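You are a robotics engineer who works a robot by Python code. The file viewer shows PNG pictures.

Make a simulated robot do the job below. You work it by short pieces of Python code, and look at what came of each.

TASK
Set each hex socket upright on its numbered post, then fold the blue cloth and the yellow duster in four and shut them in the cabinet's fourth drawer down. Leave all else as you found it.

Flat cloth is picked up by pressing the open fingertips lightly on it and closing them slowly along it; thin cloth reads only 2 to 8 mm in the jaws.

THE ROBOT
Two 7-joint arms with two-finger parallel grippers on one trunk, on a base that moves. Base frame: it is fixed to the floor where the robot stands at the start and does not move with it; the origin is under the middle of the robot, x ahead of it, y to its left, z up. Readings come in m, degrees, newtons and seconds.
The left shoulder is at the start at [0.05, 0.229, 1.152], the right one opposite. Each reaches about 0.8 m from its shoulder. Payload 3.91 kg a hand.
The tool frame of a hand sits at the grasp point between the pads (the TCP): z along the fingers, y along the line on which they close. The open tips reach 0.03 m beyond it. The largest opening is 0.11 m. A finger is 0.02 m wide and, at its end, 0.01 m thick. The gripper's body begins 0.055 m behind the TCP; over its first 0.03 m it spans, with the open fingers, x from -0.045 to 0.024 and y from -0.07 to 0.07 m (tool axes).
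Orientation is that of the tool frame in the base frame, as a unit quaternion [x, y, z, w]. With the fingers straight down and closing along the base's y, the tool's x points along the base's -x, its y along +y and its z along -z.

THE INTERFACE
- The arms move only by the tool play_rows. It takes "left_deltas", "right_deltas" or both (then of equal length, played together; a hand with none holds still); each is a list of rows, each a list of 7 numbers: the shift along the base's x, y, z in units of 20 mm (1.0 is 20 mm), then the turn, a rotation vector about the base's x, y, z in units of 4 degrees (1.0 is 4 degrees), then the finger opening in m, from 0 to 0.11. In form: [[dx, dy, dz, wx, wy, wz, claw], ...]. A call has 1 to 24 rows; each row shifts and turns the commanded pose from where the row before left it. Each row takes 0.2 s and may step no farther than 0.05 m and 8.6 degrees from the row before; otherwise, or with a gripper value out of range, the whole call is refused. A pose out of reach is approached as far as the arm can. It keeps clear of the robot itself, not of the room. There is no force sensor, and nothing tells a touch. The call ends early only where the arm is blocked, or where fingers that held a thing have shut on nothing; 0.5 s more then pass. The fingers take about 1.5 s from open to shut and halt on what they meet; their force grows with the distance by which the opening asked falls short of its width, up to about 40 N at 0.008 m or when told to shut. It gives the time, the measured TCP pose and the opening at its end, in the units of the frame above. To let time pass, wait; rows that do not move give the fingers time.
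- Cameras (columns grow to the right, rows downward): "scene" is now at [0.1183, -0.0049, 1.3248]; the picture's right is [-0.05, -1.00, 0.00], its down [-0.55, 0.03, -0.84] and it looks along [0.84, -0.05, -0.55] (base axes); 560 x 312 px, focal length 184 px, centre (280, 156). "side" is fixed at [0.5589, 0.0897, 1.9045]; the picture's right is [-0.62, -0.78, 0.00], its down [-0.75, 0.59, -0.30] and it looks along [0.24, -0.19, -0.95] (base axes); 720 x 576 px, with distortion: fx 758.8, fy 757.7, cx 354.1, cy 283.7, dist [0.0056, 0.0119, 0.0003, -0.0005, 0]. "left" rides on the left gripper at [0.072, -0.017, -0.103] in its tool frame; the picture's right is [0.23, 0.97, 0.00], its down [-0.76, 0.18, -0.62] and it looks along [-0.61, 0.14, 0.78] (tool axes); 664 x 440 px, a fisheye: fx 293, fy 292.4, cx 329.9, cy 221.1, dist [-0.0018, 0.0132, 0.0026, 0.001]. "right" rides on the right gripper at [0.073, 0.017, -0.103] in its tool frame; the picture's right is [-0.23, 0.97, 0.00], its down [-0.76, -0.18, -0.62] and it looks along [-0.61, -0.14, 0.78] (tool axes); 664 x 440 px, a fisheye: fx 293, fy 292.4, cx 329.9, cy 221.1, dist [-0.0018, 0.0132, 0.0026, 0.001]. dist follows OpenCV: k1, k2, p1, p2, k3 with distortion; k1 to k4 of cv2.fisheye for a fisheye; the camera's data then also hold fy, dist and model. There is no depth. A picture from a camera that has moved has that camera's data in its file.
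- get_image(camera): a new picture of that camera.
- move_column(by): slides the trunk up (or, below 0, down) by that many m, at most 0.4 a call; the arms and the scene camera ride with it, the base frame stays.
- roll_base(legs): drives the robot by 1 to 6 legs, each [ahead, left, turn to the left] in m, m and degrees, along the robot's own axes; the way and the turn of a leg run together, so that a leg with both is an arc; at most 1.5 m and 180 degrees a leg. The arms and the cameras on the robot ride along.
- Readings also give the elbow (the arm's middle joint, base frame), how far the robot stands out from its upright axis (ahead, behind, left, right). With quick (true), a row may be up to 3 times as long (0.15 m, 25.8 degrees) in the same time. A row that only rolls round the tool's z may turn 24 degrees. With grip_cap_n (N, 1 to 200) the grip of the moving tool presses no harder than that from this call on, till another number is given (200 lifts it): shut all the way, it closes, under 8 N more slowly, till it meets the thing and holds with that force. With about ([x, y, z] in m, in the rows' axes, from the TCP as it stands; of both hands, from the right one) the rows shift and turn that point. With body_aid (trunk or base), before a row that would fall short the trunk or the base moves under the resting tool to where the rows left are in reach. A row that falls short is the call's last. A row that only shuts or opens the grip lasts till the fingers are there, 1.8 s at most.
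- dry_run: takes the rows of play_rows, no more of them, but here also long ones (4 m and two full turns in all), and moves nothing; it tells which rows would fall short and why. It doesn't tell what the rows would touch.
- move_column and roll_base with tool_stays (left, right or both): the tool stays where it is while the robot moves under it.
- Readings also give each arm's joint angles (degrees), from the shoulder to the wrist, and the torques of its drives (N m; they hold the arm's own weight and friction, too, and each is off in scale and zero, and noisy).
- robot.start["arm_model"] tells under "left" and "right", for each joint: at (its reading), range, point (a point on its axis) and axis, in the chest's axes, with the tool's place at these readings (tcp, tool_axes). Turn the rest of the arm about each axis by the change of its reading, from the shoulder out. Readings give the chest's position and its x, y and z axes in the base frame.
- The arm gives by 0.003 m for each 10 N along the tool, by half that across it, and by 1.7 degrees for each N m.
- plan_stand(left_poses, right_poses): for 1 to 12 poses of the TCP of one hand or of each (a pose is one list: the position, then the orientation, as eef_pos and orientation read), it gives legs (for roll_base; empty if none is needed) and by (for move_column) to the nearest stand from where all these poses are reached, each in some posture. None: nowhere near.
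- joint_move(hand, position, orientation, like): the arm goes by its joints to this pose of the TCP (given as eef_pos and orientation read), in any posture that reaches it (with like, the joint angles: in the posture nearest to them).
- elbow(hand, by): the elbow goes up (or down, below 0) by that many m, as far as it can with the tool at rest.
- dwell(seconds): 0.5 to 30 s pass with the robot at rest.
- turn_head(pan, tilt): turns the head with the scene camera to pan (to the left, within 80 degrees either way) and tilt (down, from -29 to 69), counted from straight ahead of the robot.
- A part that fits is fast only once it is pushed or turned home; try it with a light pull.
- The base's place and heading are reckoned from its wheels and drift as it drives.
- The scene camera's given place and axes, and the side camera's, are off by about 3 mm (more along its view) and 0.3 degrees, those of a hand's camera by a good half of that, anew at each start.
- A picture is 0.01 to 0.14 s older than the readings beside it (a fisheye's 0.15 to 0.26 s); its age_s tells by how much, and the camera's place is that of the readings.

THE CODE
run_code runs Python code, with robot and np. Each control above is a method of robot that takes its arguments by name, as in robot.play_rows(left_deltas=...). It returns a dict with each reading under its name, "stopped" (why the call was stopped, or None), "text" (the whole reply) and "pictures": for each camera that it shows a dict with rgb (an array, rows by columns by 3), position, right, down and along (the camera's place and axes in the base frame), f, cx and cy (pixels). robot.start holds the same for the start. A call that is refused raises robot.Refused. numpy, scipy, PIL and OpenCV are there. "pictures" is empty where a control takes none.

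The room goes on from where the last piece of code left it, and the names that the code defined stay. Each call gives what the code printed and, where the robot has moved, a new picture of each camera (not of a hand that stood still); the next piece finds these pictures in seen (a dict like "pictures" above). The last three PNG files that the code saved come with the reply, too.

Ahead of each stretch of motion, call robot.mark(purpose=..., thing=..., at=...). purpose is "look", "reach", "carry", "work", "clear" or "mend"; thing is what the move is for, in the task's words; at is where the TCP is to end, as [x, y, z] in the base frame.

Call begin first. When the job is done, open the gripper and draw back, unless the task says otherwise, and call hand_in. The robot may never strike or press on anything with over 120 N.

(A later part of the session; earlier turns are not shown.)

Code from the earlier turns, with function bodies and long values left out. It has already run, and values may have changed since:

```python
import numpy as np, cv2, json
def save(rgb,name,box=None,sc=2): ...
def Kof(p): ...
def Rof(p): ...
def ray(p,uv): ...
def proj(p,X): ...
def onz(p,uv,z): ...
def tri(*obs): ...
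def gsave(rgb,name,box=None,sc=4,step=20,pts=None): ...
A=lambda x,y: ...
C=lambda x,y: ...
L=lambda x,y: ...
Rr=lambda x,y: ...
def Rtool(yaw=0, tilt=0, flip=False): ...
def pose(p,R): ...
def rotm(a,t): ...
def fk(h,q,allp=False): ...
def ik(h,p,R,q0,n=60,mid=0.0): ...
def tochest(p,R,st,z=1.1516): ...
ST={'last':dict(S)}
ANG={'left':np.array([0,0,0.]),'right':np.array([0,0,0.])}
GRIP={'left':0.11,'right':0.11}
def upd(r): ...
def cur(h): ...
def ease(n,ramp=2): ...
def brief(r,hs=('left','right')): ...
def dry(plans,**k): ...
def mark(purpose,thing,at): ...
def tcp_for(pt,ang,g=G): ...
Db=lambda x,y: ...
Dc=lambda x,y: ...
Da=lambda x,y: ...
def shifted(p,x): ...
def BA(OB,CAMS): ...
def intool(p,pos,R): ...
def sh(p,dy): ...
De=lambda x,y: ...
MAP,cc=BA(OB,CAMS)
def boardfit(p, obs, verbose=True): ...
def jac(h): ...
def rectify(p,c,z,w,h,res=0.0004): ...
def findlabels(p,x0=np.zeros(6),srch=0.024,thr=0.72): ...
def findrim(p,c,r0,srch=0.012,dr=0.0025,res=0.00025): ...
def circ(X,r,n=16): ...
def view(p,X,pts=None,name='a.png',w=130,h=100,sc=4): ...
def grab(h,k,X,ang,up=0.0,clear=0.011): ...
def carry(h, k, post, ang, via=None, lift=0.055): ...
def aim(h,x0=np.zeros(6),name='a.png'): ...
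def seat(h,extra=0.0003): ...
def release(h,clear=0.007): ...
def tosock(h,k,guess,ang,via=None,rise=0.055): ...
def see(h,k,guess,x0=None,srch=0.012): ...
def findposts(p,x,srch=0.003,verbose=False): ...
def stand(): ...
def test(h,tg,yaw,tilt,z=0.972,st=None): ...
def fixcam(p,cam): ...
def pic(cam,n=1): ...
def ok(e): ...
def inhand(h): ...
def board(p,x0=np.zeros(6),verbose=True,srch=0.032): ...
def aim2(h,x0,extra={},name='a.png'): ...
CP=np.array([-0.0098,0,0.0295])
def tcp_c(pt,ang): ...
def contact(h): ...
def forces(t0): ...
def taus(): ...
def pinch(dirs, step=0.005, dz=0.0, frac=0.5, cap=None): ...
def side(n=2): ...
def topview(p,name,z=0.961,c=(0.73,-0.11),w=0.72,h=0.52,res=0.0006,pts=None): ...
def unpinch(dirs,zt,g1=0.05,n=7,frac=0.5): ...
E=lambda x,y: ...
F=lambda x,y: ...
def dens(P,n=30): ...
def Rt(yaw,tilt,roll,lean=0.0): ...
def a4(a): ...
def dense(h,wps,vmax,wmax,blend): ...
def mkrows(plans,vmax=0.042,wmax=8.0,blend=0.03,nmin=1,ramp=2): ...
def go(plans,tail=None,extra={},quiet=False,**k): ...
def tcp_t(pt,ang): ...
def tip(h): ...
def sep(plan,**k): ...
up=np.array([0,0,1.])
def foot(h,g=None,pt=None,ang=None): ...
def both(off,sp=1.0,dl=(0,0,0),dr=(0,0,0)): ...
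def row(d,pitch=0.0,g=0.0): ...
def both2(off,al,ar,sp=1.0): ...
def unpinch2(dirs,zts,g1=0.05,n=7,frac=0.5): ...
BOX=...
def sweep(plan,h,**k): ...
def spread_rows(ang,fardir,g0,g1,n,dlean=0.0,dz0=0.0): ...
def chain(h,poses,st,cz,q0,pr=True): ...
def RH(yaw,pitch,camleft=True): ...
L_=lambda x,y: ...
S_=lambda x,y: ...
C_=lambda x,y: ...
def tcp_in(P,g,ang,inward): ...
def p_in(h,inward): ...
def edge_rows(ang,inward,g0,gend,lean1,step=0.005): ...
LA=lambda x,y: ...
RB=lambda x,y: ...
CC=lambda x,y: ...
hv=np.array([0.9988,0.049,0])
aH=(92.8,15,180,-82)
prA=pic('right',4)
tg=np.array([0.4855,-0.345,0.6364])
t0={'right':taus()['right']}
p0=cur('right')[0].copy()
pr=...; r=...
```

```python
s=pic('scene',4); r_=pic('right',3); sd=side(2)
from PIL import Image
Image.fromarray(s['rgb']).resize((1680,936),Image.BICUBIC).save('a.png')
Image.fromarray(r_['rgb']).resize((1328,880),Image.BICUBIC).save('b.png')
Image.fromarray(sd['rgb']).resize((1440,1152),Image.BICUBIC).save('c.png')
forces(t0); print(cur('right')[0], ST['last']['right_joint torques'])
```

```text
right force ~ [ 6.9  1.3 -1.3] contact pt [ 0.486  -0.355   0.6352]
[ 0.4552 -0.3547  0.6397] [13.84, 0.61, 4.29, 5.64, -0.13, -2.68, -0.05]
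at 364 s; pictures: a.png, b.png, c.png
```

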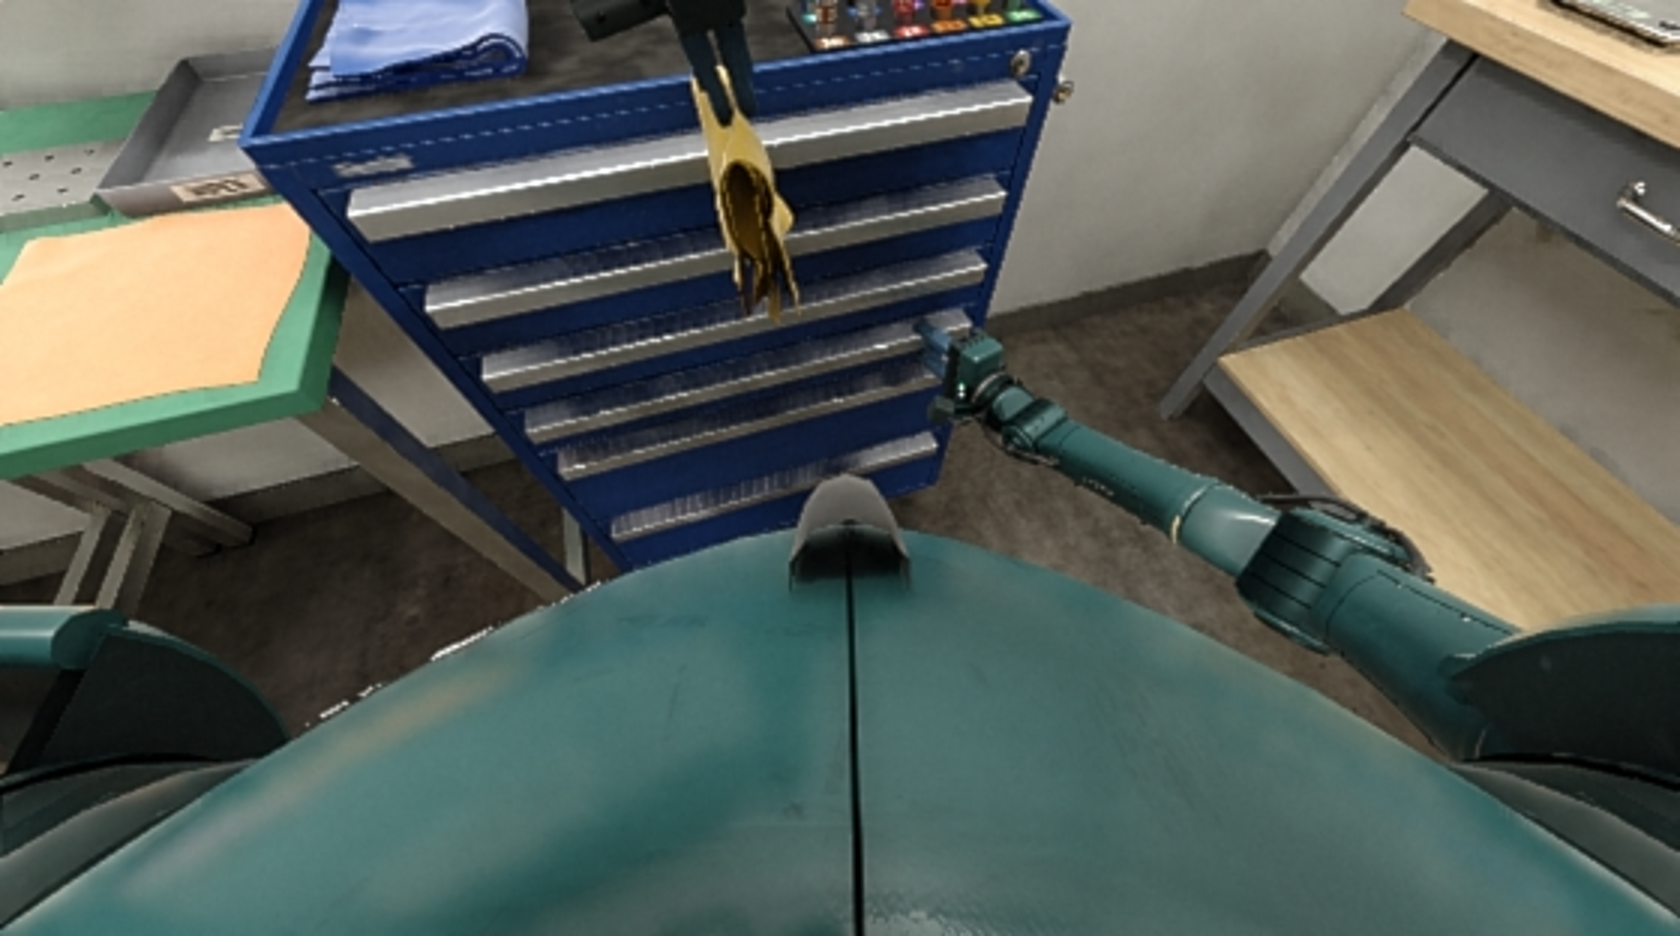

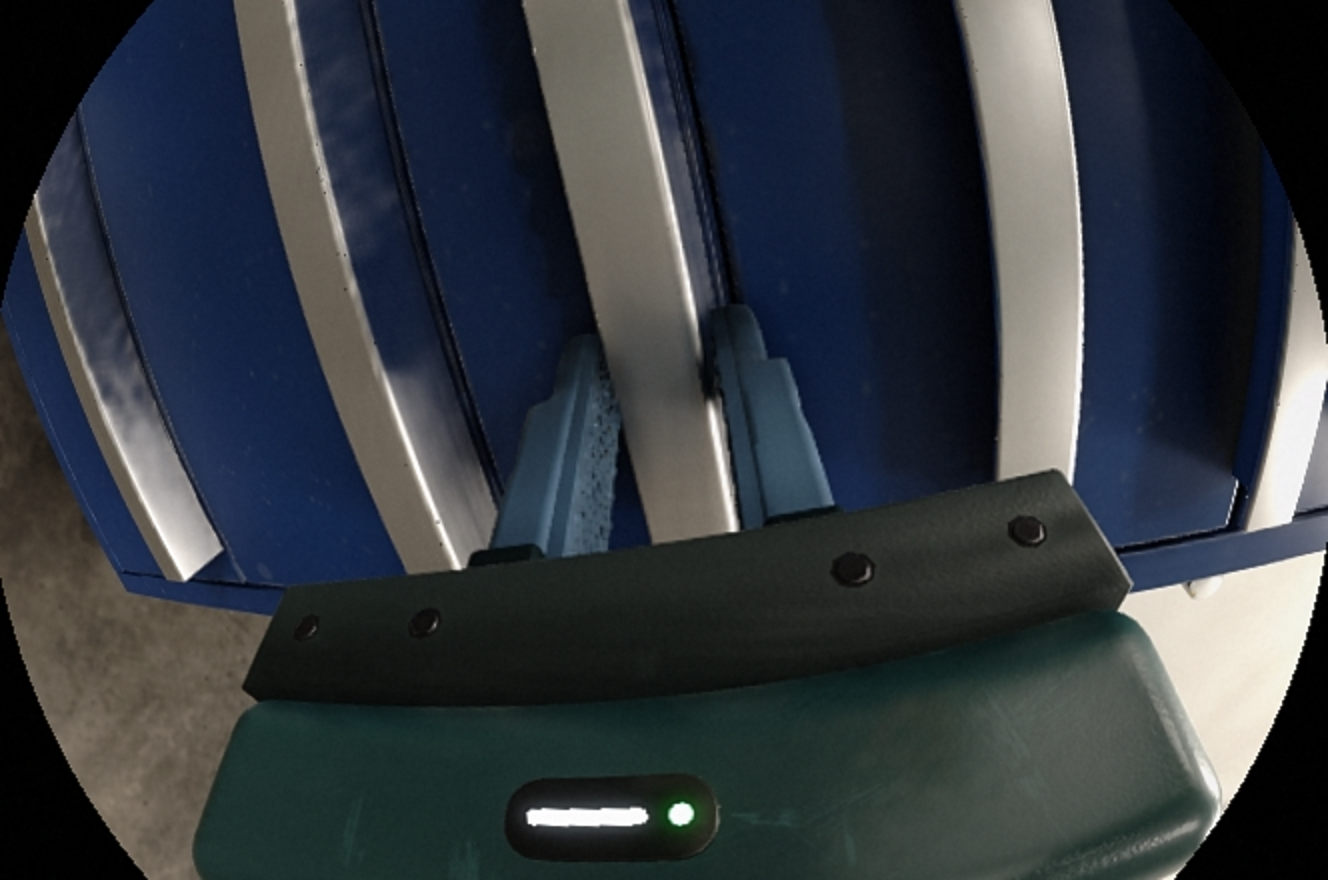

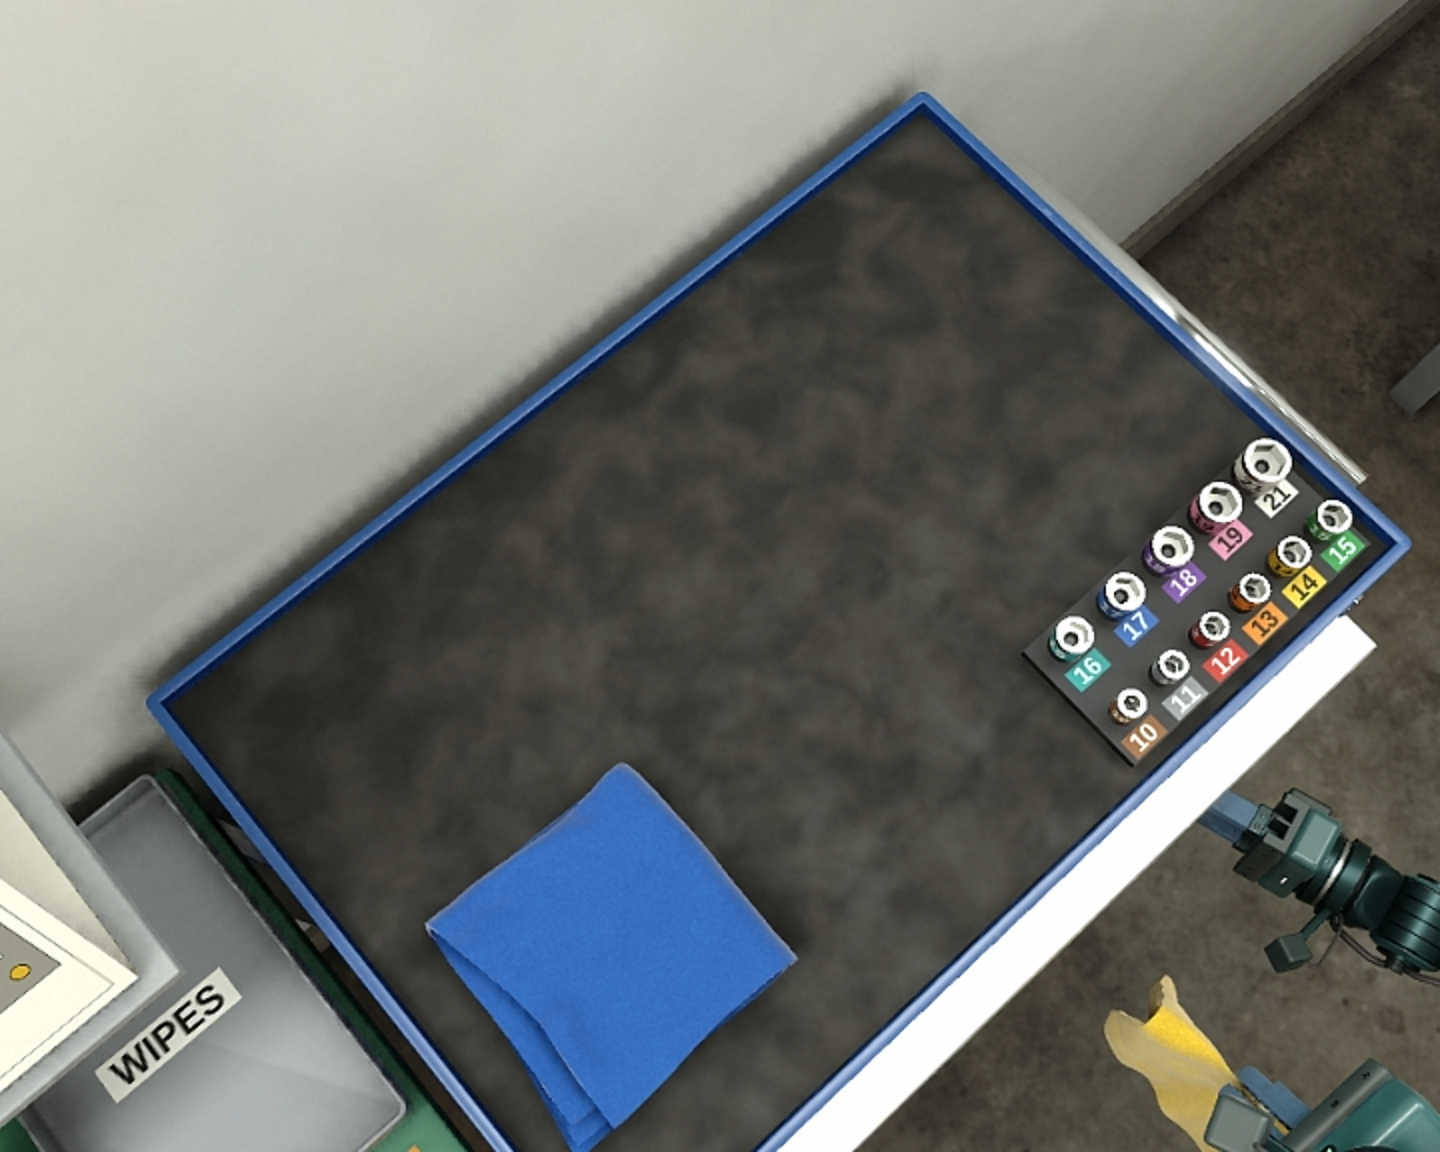

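```python
mark('work','fourth drawer',p0-hv*0.014)
r=upd(robot.play_rows(right_deltas=[[float(v) for v in list(-hv*0.003/0.02)+[0,0,0,0]] for i in range(2)]))
brief(r,['right']); print('moved mm',(cur('right')[0]-p0)*1000); forces(t0)
```

```text
t 365.0 stopped: None
  right [ 0.4476 -0.3548  0.6397] gap 0.0259 q [  36.   26.  -64.   57. -141.  -19.  -79.] tau [13.51  1.83  5.19  6.27  0.   -2.31 -0.11]
moved mm [-10.2  -0.2   0. ]
right force ~ [10.9  3.9 -4.1] contact pt [ 0.4784 -0.3551  0.6352]
at 365 s; pictures: scene, right, side
```

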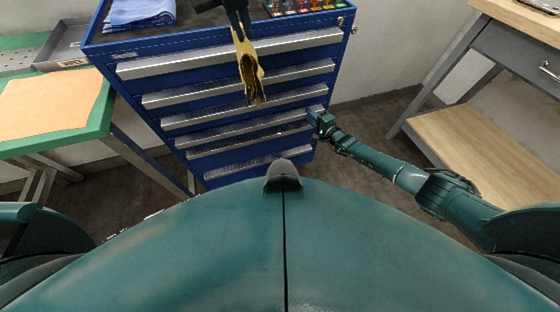

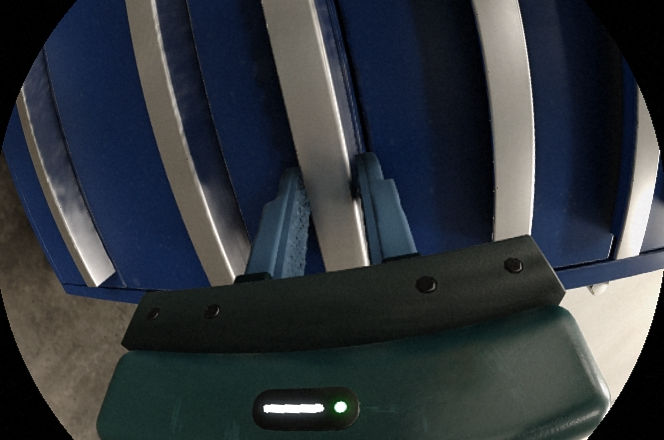

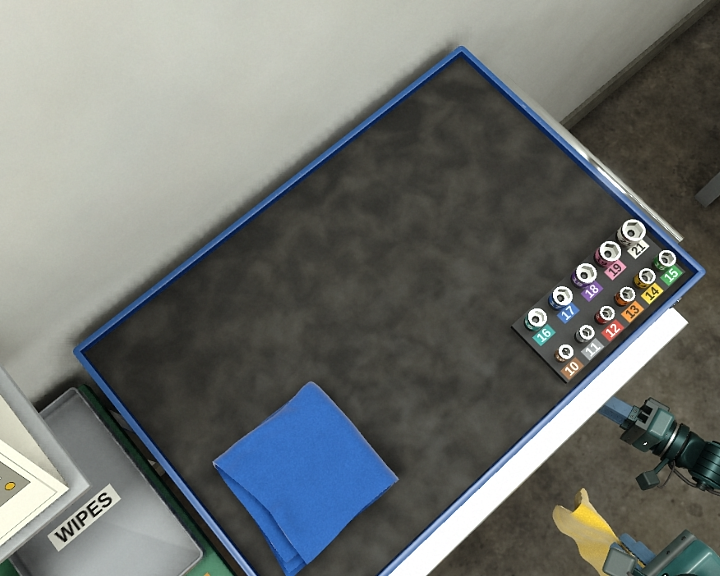

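```python
D=0.265
# commanded pose is 14 mm out; add the rest
rest=D-0.014
w=np.array([0.3,0.6,0.85]+[1]*8+[0.85,0.6,0.3]); w=w/w.sum()*rest
rows=[[float(v) for v in list(-hv*d/0.02)+[0,0,0,0]] for d in w]
print(w.round(4)); print(robot.dry_run(right_deltas=rows)['text'])
mark('work','fourth drawer',p0-hv*D)
r=upd(robot.play_rows(right_deltas=rows)); brief(r,['right']); print('moved mm',(cur('right')[0]-p0)*1000, 'lag',(cur('right')[0]-(p0-hv*D))*1000)
if r['stopped']: print(r['text'])
s=pic('scene',4); sd=side(2)
Image.fromarray(s['rgb']).resize((1680,936),Image.BICUBIC).save('a.png')
Image.fromarray(sd['rgb']).resize((1440,1152),Image.BICUBIC).save('c.png')
```

```text
[0.0065 0.0131 0.0186 0.0218 0.0218 0.0218 0.0218 0.0218 0.0218 0.0218 0.0218 0.0186 0.0131 0.0065]
every row is in reach
t 368.3 stopped: None
  right [ 0.1944 -0.365   0.6414] gap 0.0259 q [ -13.   49.  -38.  102. -137.  -22.  -98.] tau [ 4.89  7.68  5.73  4.03  0.05 -1.93 -0.06]
moved mm [-263.4  -10.4    1.7] lag [1.282 2.585 1.7  ]
at 368 s; pictures: scene, right, side, a.png, c.png
```

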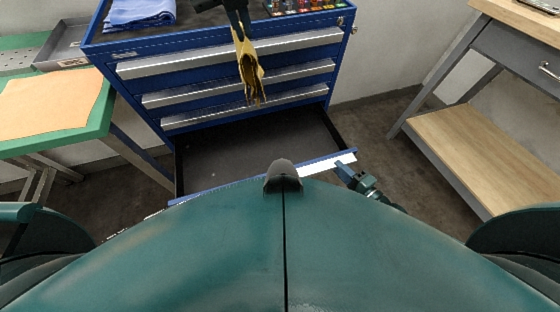

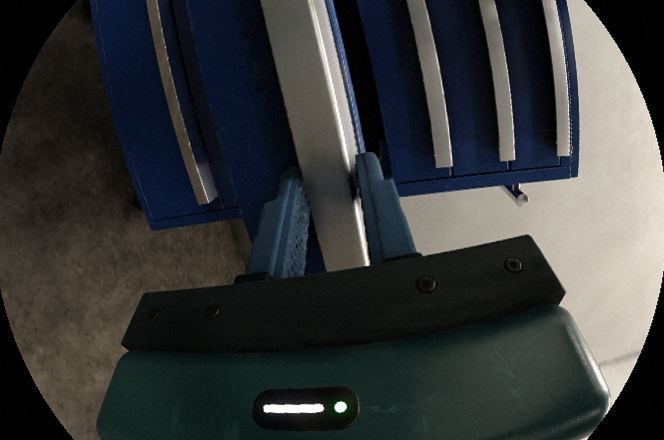

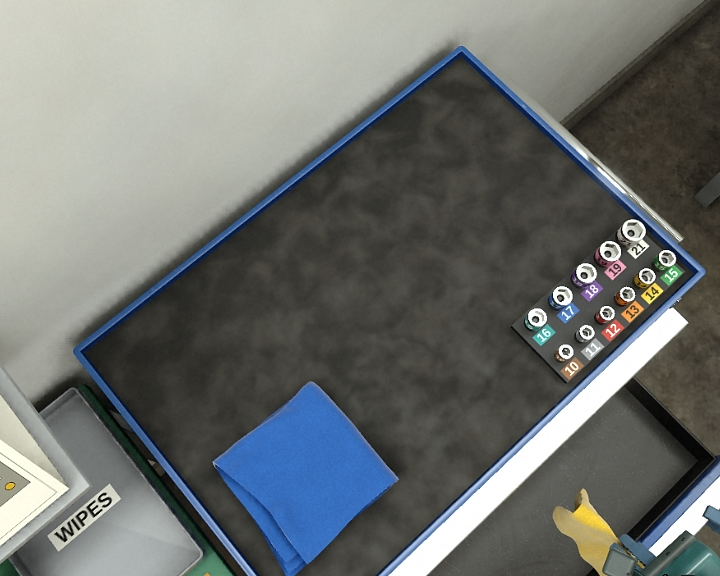

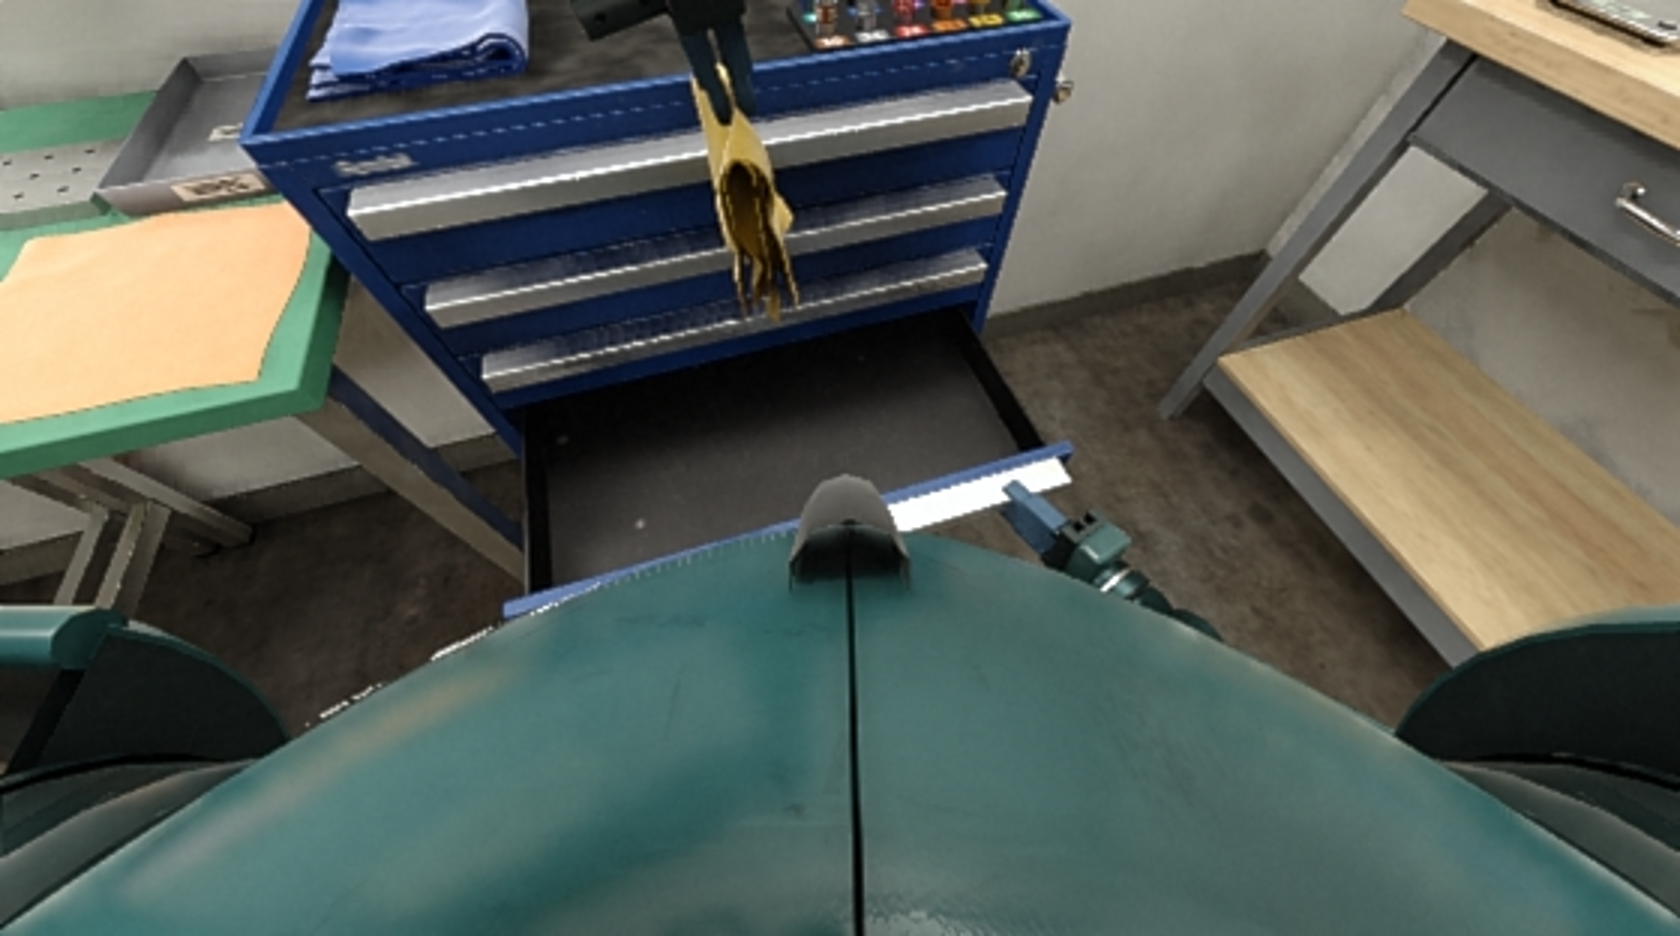

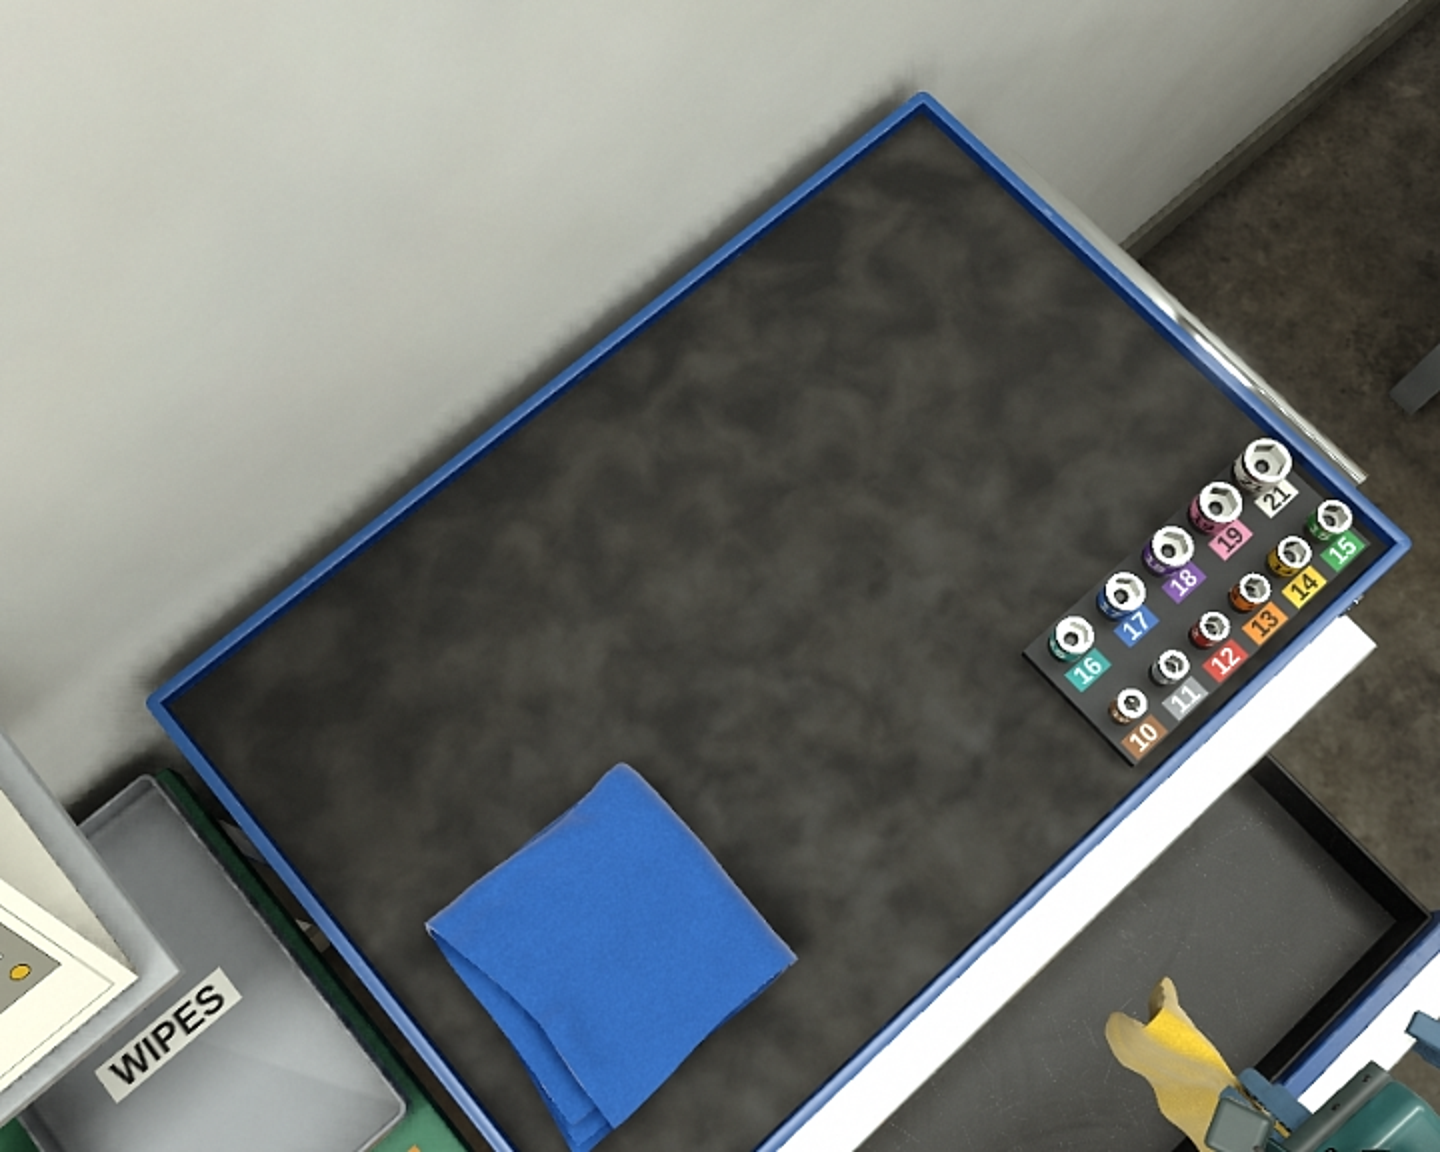

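```python
s=pic('scene',8); sd=side(6); L=pic('left',4)
def br(rgb,g=0.55): return (255*(np.asarray(rgb)/255.)**g).astype(np.uint8)
gsave(br(s['rgb']),'a.png',(155,90,375,220),7,10)
gsave(br(sd['rgb']),'b.png',(600,370,720,576),6,10)
gsave(br(L['rgb'],0.7),'c.png',None,2,40)
print(ST['last']['chest_position'] if 'chest_position' in ST['last'] else [k for k in ST['last'].keys()])
print(cc)
```

```text
['stopped', 'text', 'time_s', 'left_eef_pos', 'left_orientation', 'left_finger_gap', 'left_joint angles', 'left_joint torques', 'left_elbow', 'right_eef_pos', 'right_orientation', 'right_finger_gap', 'right_joint angles', 'right_joint torques', 'right_elbow', 'trunk travel left (down, up)', 'robot x, y, heading', 'stands out', 'chest position', 'chest axes', 'head pan, tilt', 'pictures', 'arm_model', "left joints allow a turn about the tool's z of", "right joints allow a turn about the tool's z of", 'stopped in leg 1']
{'sd': array([-0.0003, -0.0002, -0.0029,  0.0013,  0.0051, -0.0038]), 'lf': array([-0.0057,  0.0008,  0.0026, -0.0021, -0.0025, -0.003 ]), 'rt': array([ 0.0002,  0.0004,  0.0004,  0.0032,  0.0004, -0.0006]), 'R1': array([ 0.0024,  0.0014, -0.0008, -0.0025, -0.0024,  0.0053]), 'R3': array([ 0.0008, -0.0034,  0.0006, -0.006 ,  0.0007,  0.0012])}
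at 368 s; pictures: a.png, b.png, c.png
```

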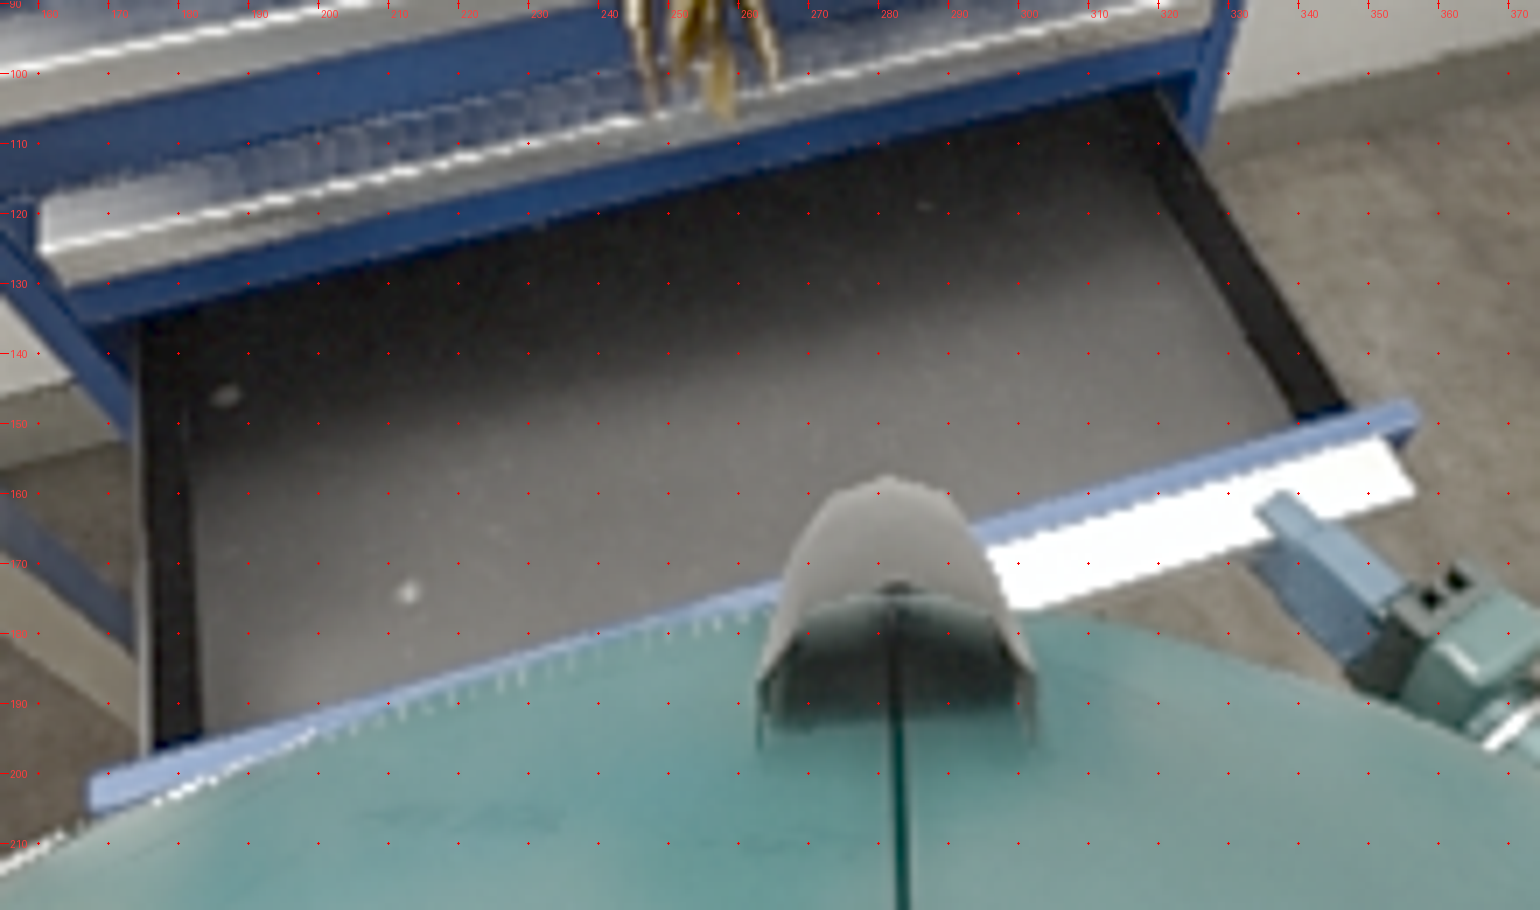

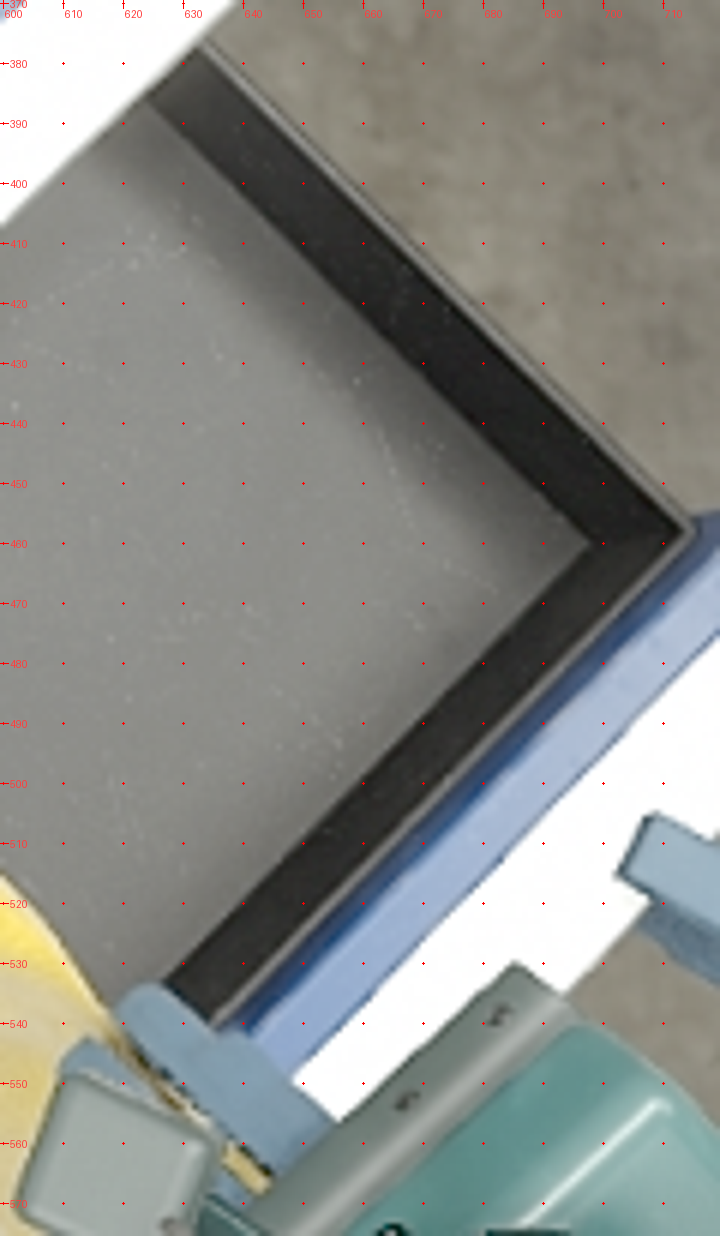

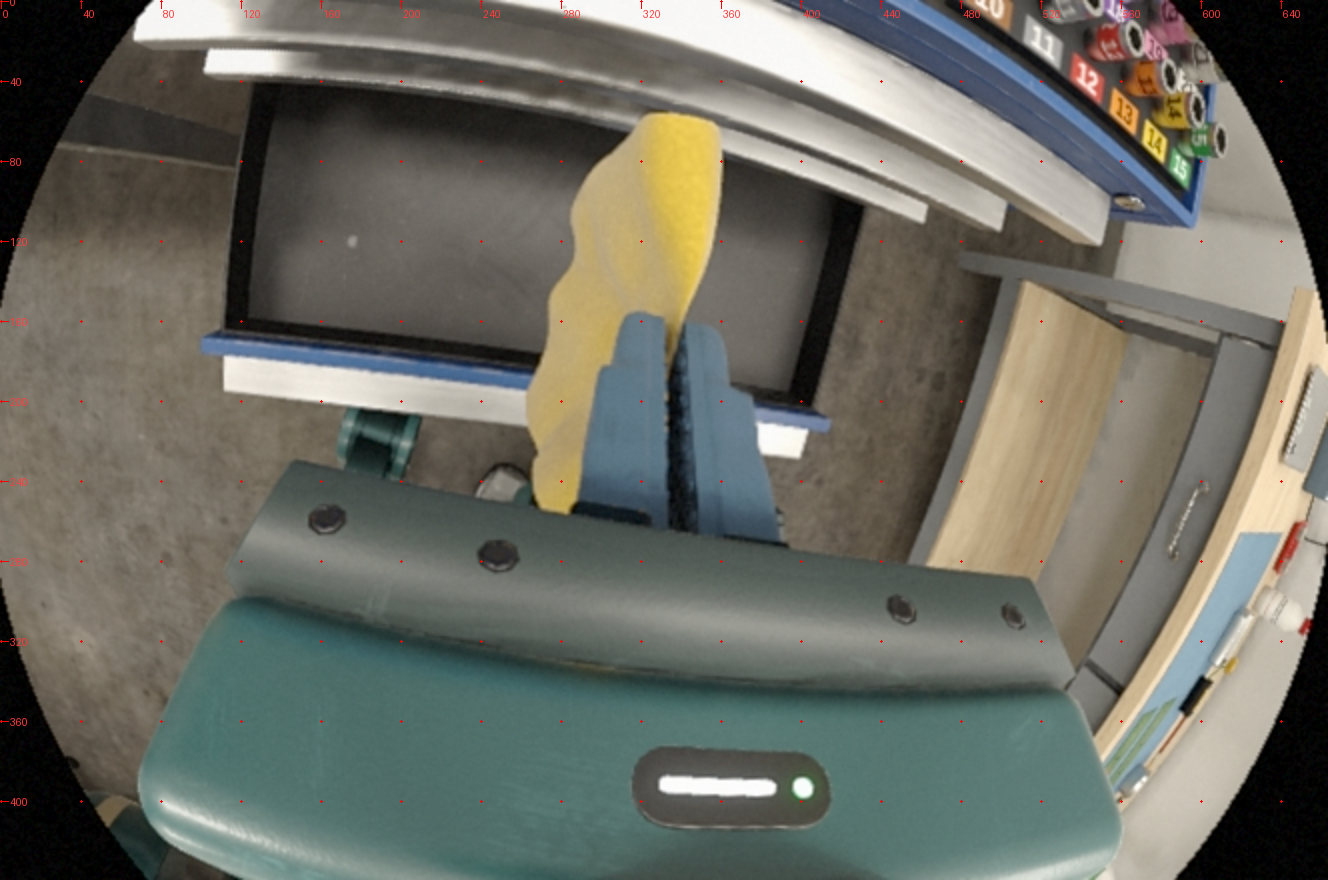

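```python
print('spot',tri((s,(212.9,174.2)),(L,(175.8,120.2))))
print('RF floor',tri((sd,(698,460)),(L,(395,194.5))))
print('RF top',tri((sd,(713.3,458)),(L,(406,202))))
print('panel R end',tri((s,(356,146.6)),(L,(411,206))), 'L end',tri((s,(167.5,200.3)),(L,(102,167.5))))
for z in (0.57,0.575,0.58):
    print(z,'LF floor',onz(L,(123.7,158.5),z),'RF',onz(L,(395,194.5),z),onz(sd,(698,460),z))
# vertical edge constraint
for zt in (0.63,0.635,0.64):
    T=onz(sd,(713.3,458),zt); o,d=ray(sd,(698,460)); t=np.linalg.lstsq(d[:2,None],T[:2]-o[:2],rcond=None)[0][0]; print(zt,T,o+d*t)
    T=onz(L,(112.5,164),zt); o,d=ray(L,(123.7,158.5)); t=np.linalg.lstsq(d[:2,None],T[:2]-o[:2],rcond=None)[0][0]; print('  ',T,o+d*t)
print(BOX); print(CP)
```

```text
spot (array([0.3352, 0.0622, 0.5693]), array([0.0008, 0.0008]))
RF floor (array([ 0.2726, -0.4311,  0.5772]), array([0.004, 0.004]))
RF top (array([ 0.2702, -0.434 ,  0.6261]), array([0.0042, 0.0042]))
panel R end (array([ 0.2693, -0.4513,  0.6347]), array([0.0071, 0.0071])) L end (array([0.2388, 0.1772, 0.6463]), array([0.0006, 0.0006]))
0.57 LF floor [0.2439 0.1648 0.57  ] RF [ 0.2752 -0.4338  0.57  ] [ 0.267  -0.4352  0.57  ]
0.575 LF floor [0.2451 0.1627 0.575 ] RF [ 0.2761 -0.4308  0.575 ] [ 0.2681 -0.4332  0.575 ]
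0.58 LF floor [0.2462 0.1606 0.58  ] RF [ 0.2769 -0.4278  0.58  ] [ 0.2692 -0.4312  0.58  ]
0.63 [ 0.2669 -0.4334  0.63  ] [ 0.2677 -0.4339  0.5732]
   [0.2441 0.1622 0.63  ] [0.2451 0.1627 0.575 ]
0.635 [ 0.268  -0.4314  0.635 ] [ 0.2689 -0.4319  0.5784]
   [0.2454 0.1599 0.635 ] [0.2463 0.1604 0.5805]
0.64 [ 0.2692 -0.4293  0.64  ] [ 0.27   -0.4298  0.5837]
   [0.2466 0.1575 0.64  ] [0.2475 0.158  0.586 ]
[[-0.024 -0.07  -0.055]
 [-0.024 -0.07  -0.115]
 [-0.024  0.07  -0.055]
 [-0.024  0.07  -0.115]
 [ 0.024 -0.07  -0.055]
 [ 0.024 -0.07  -0.115]
 [ 0.024  0.07  -0.055]
 [ 0.024  0.07  -0.115]
 [-0.045 -0.025 -0.055]
 [-0.045 -0.025 -0.085]
 [-0.045  0.025 -0.055]
 [-0.045  0.025 -0.085]]
[-0.0098  0.      0.0295]
at 368 s; pictures: none, as the robot has not moved
```

```python
ZF=0.572
aD=tuple(ANG['left']); print(aD,tip('left'))
gsave(br(s['rgb'],0.8),'a.png',(215,0,295,120),8,10)
gsave(br(sd['rgb'],0.8),'b.png',(530,470,680,576),7,10)
yaw=aD[0]
B=np.array([0.364,-0.335,0.715])
pl={'left':[(tcp_t(B,aD),aD,0.0)]}
r=dry(pl)
aE=(yaw,20,-180,-33)
E=np.array([0.358,-0.2,0.585])
r=dry({'left':[(tcp_t(B,aD),aD,0.0),(tcp_t(E,aE),aE,0.0)]})
for a_,t_ in ((aD,B),(aE,E)):
    P=tcp_t(t_,a_)+BOX@Rt(*a_).T; print(P.min(0),P.max(0), 'cam',tcp_t(t_,a_)+Rt(*a_)@[0.072,-0.017,-0.103])
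```

```text
(np.float64(2.6357370241051115), np.float64(20.0), np.float64(-180.0), np.float64(-11.0)) [ 0.3538 -0.132   1.0073]
11 rows; every row is in reach
15 rows; every row is in reach
[ 0.2807 -0.3924  0.7715] [ 0.36   -0.2401  0.8697] cam [ 0.3842 -0.2889  0.8582]
[ 0.2734 -0.2223  0.6066] [ 0.3522 -0.0642  0.7439] cam [ 0.3759 -0.1036  0.7008]
at 368 s; pictures: scene, side, a.png, b.png
```

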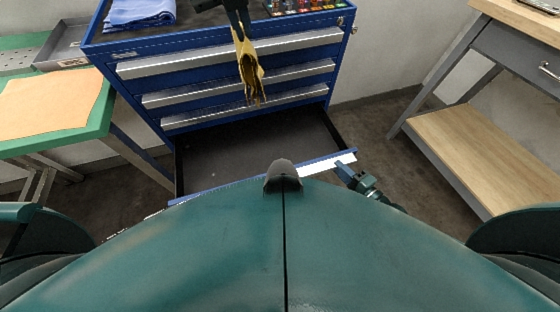

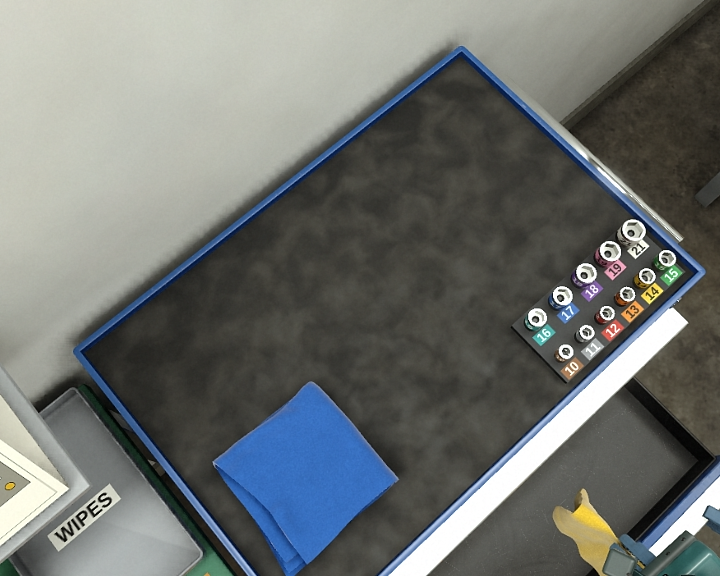

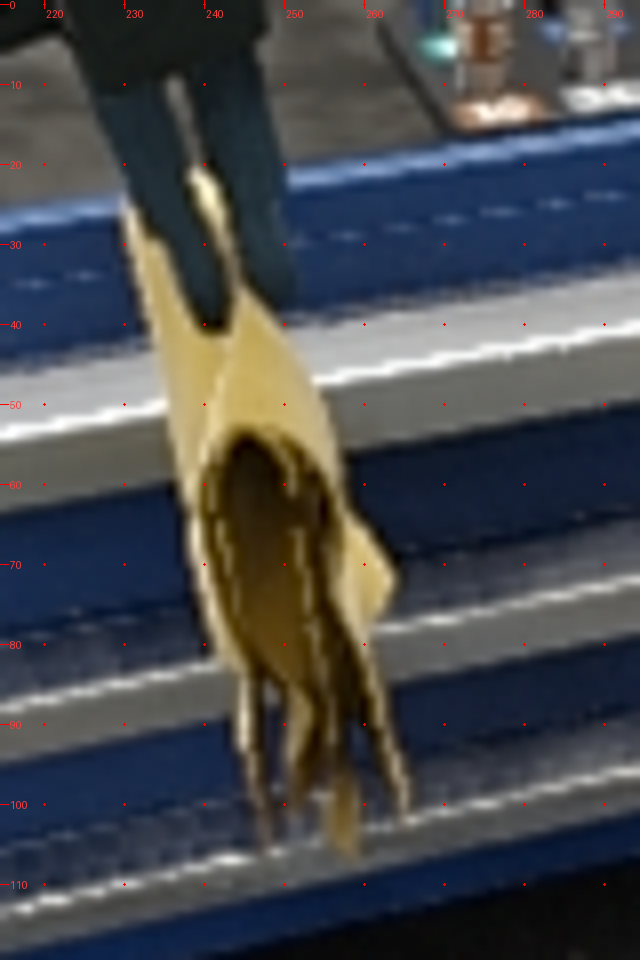

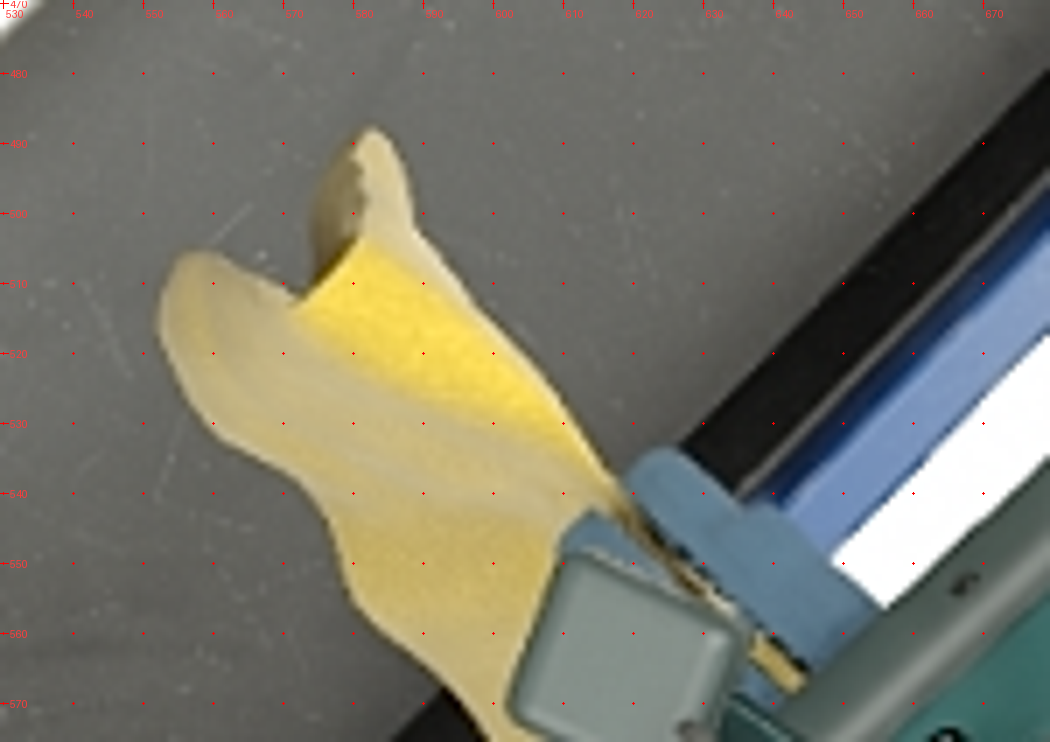

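```python
lag=cur('right')[0]-(p0-hv*D)
pR=cur('right')[0].copy()
rows,fin=mkrows({'left':[(tcp_t(B,aD),aD,0.0)]},vmax=0.034,ramp=3)
n=len(rows['left'])
rr=[[float(v) for v in list(lag/2/0.02)+[0,0,0,0.0]] for i in range(2)]+[[0,0,0,0,0,0,0.04] for i in range(n-2)]
mark('carry','yellow duster',tcp_t(B,aD))
r=upd(robot.play_rows(left_deltas=rows['left'],right_deltas=rr)); GRIP['right']=0.04
brief(r); print(n,tip('left'),cur('right')[0]-pR,ST['last']['chest position'],ST['last']['left_elbow'])
s=pic('scene',6); sd=side(4); L=pic('left',3)
gsave(br(s['rgb']),'a.png',(200,50,380,190),7,10)
gsave(br(sd['rgb']),'b.png',(520,350,720,576),5,10)
gsave(br(L['rgb'],0.7),'c.png',None,2,40)
```

```text
t 372.2 stopped: None
  left [ 0.3552 -0.3299  0.7424] gap 0.0038 q [  92.  -13. -120.   63.  -98.   55.  104.] tau [14.26  0.49  4.8  -2.48 -0.21 -0.17 -0.04]
  right [ 0.1951 -0.3641  0.6435] gap 0.0399 q [ -14.   49.  -37.  101. -137.  -22.  -99.] tau [ 2.95  6.26  3.36  4.26 -0.06 -0.94 -0.07]
14 [ 0.3655 -0.3348  0.7152] [0.0007 0.0009 0.0021] [-0.1148, -0.0697, 1.0438] [0.258, -0.0269, 1.0439]
at 373 s; pictures: scene, right, left, side, a.png, b.png, c.png
```

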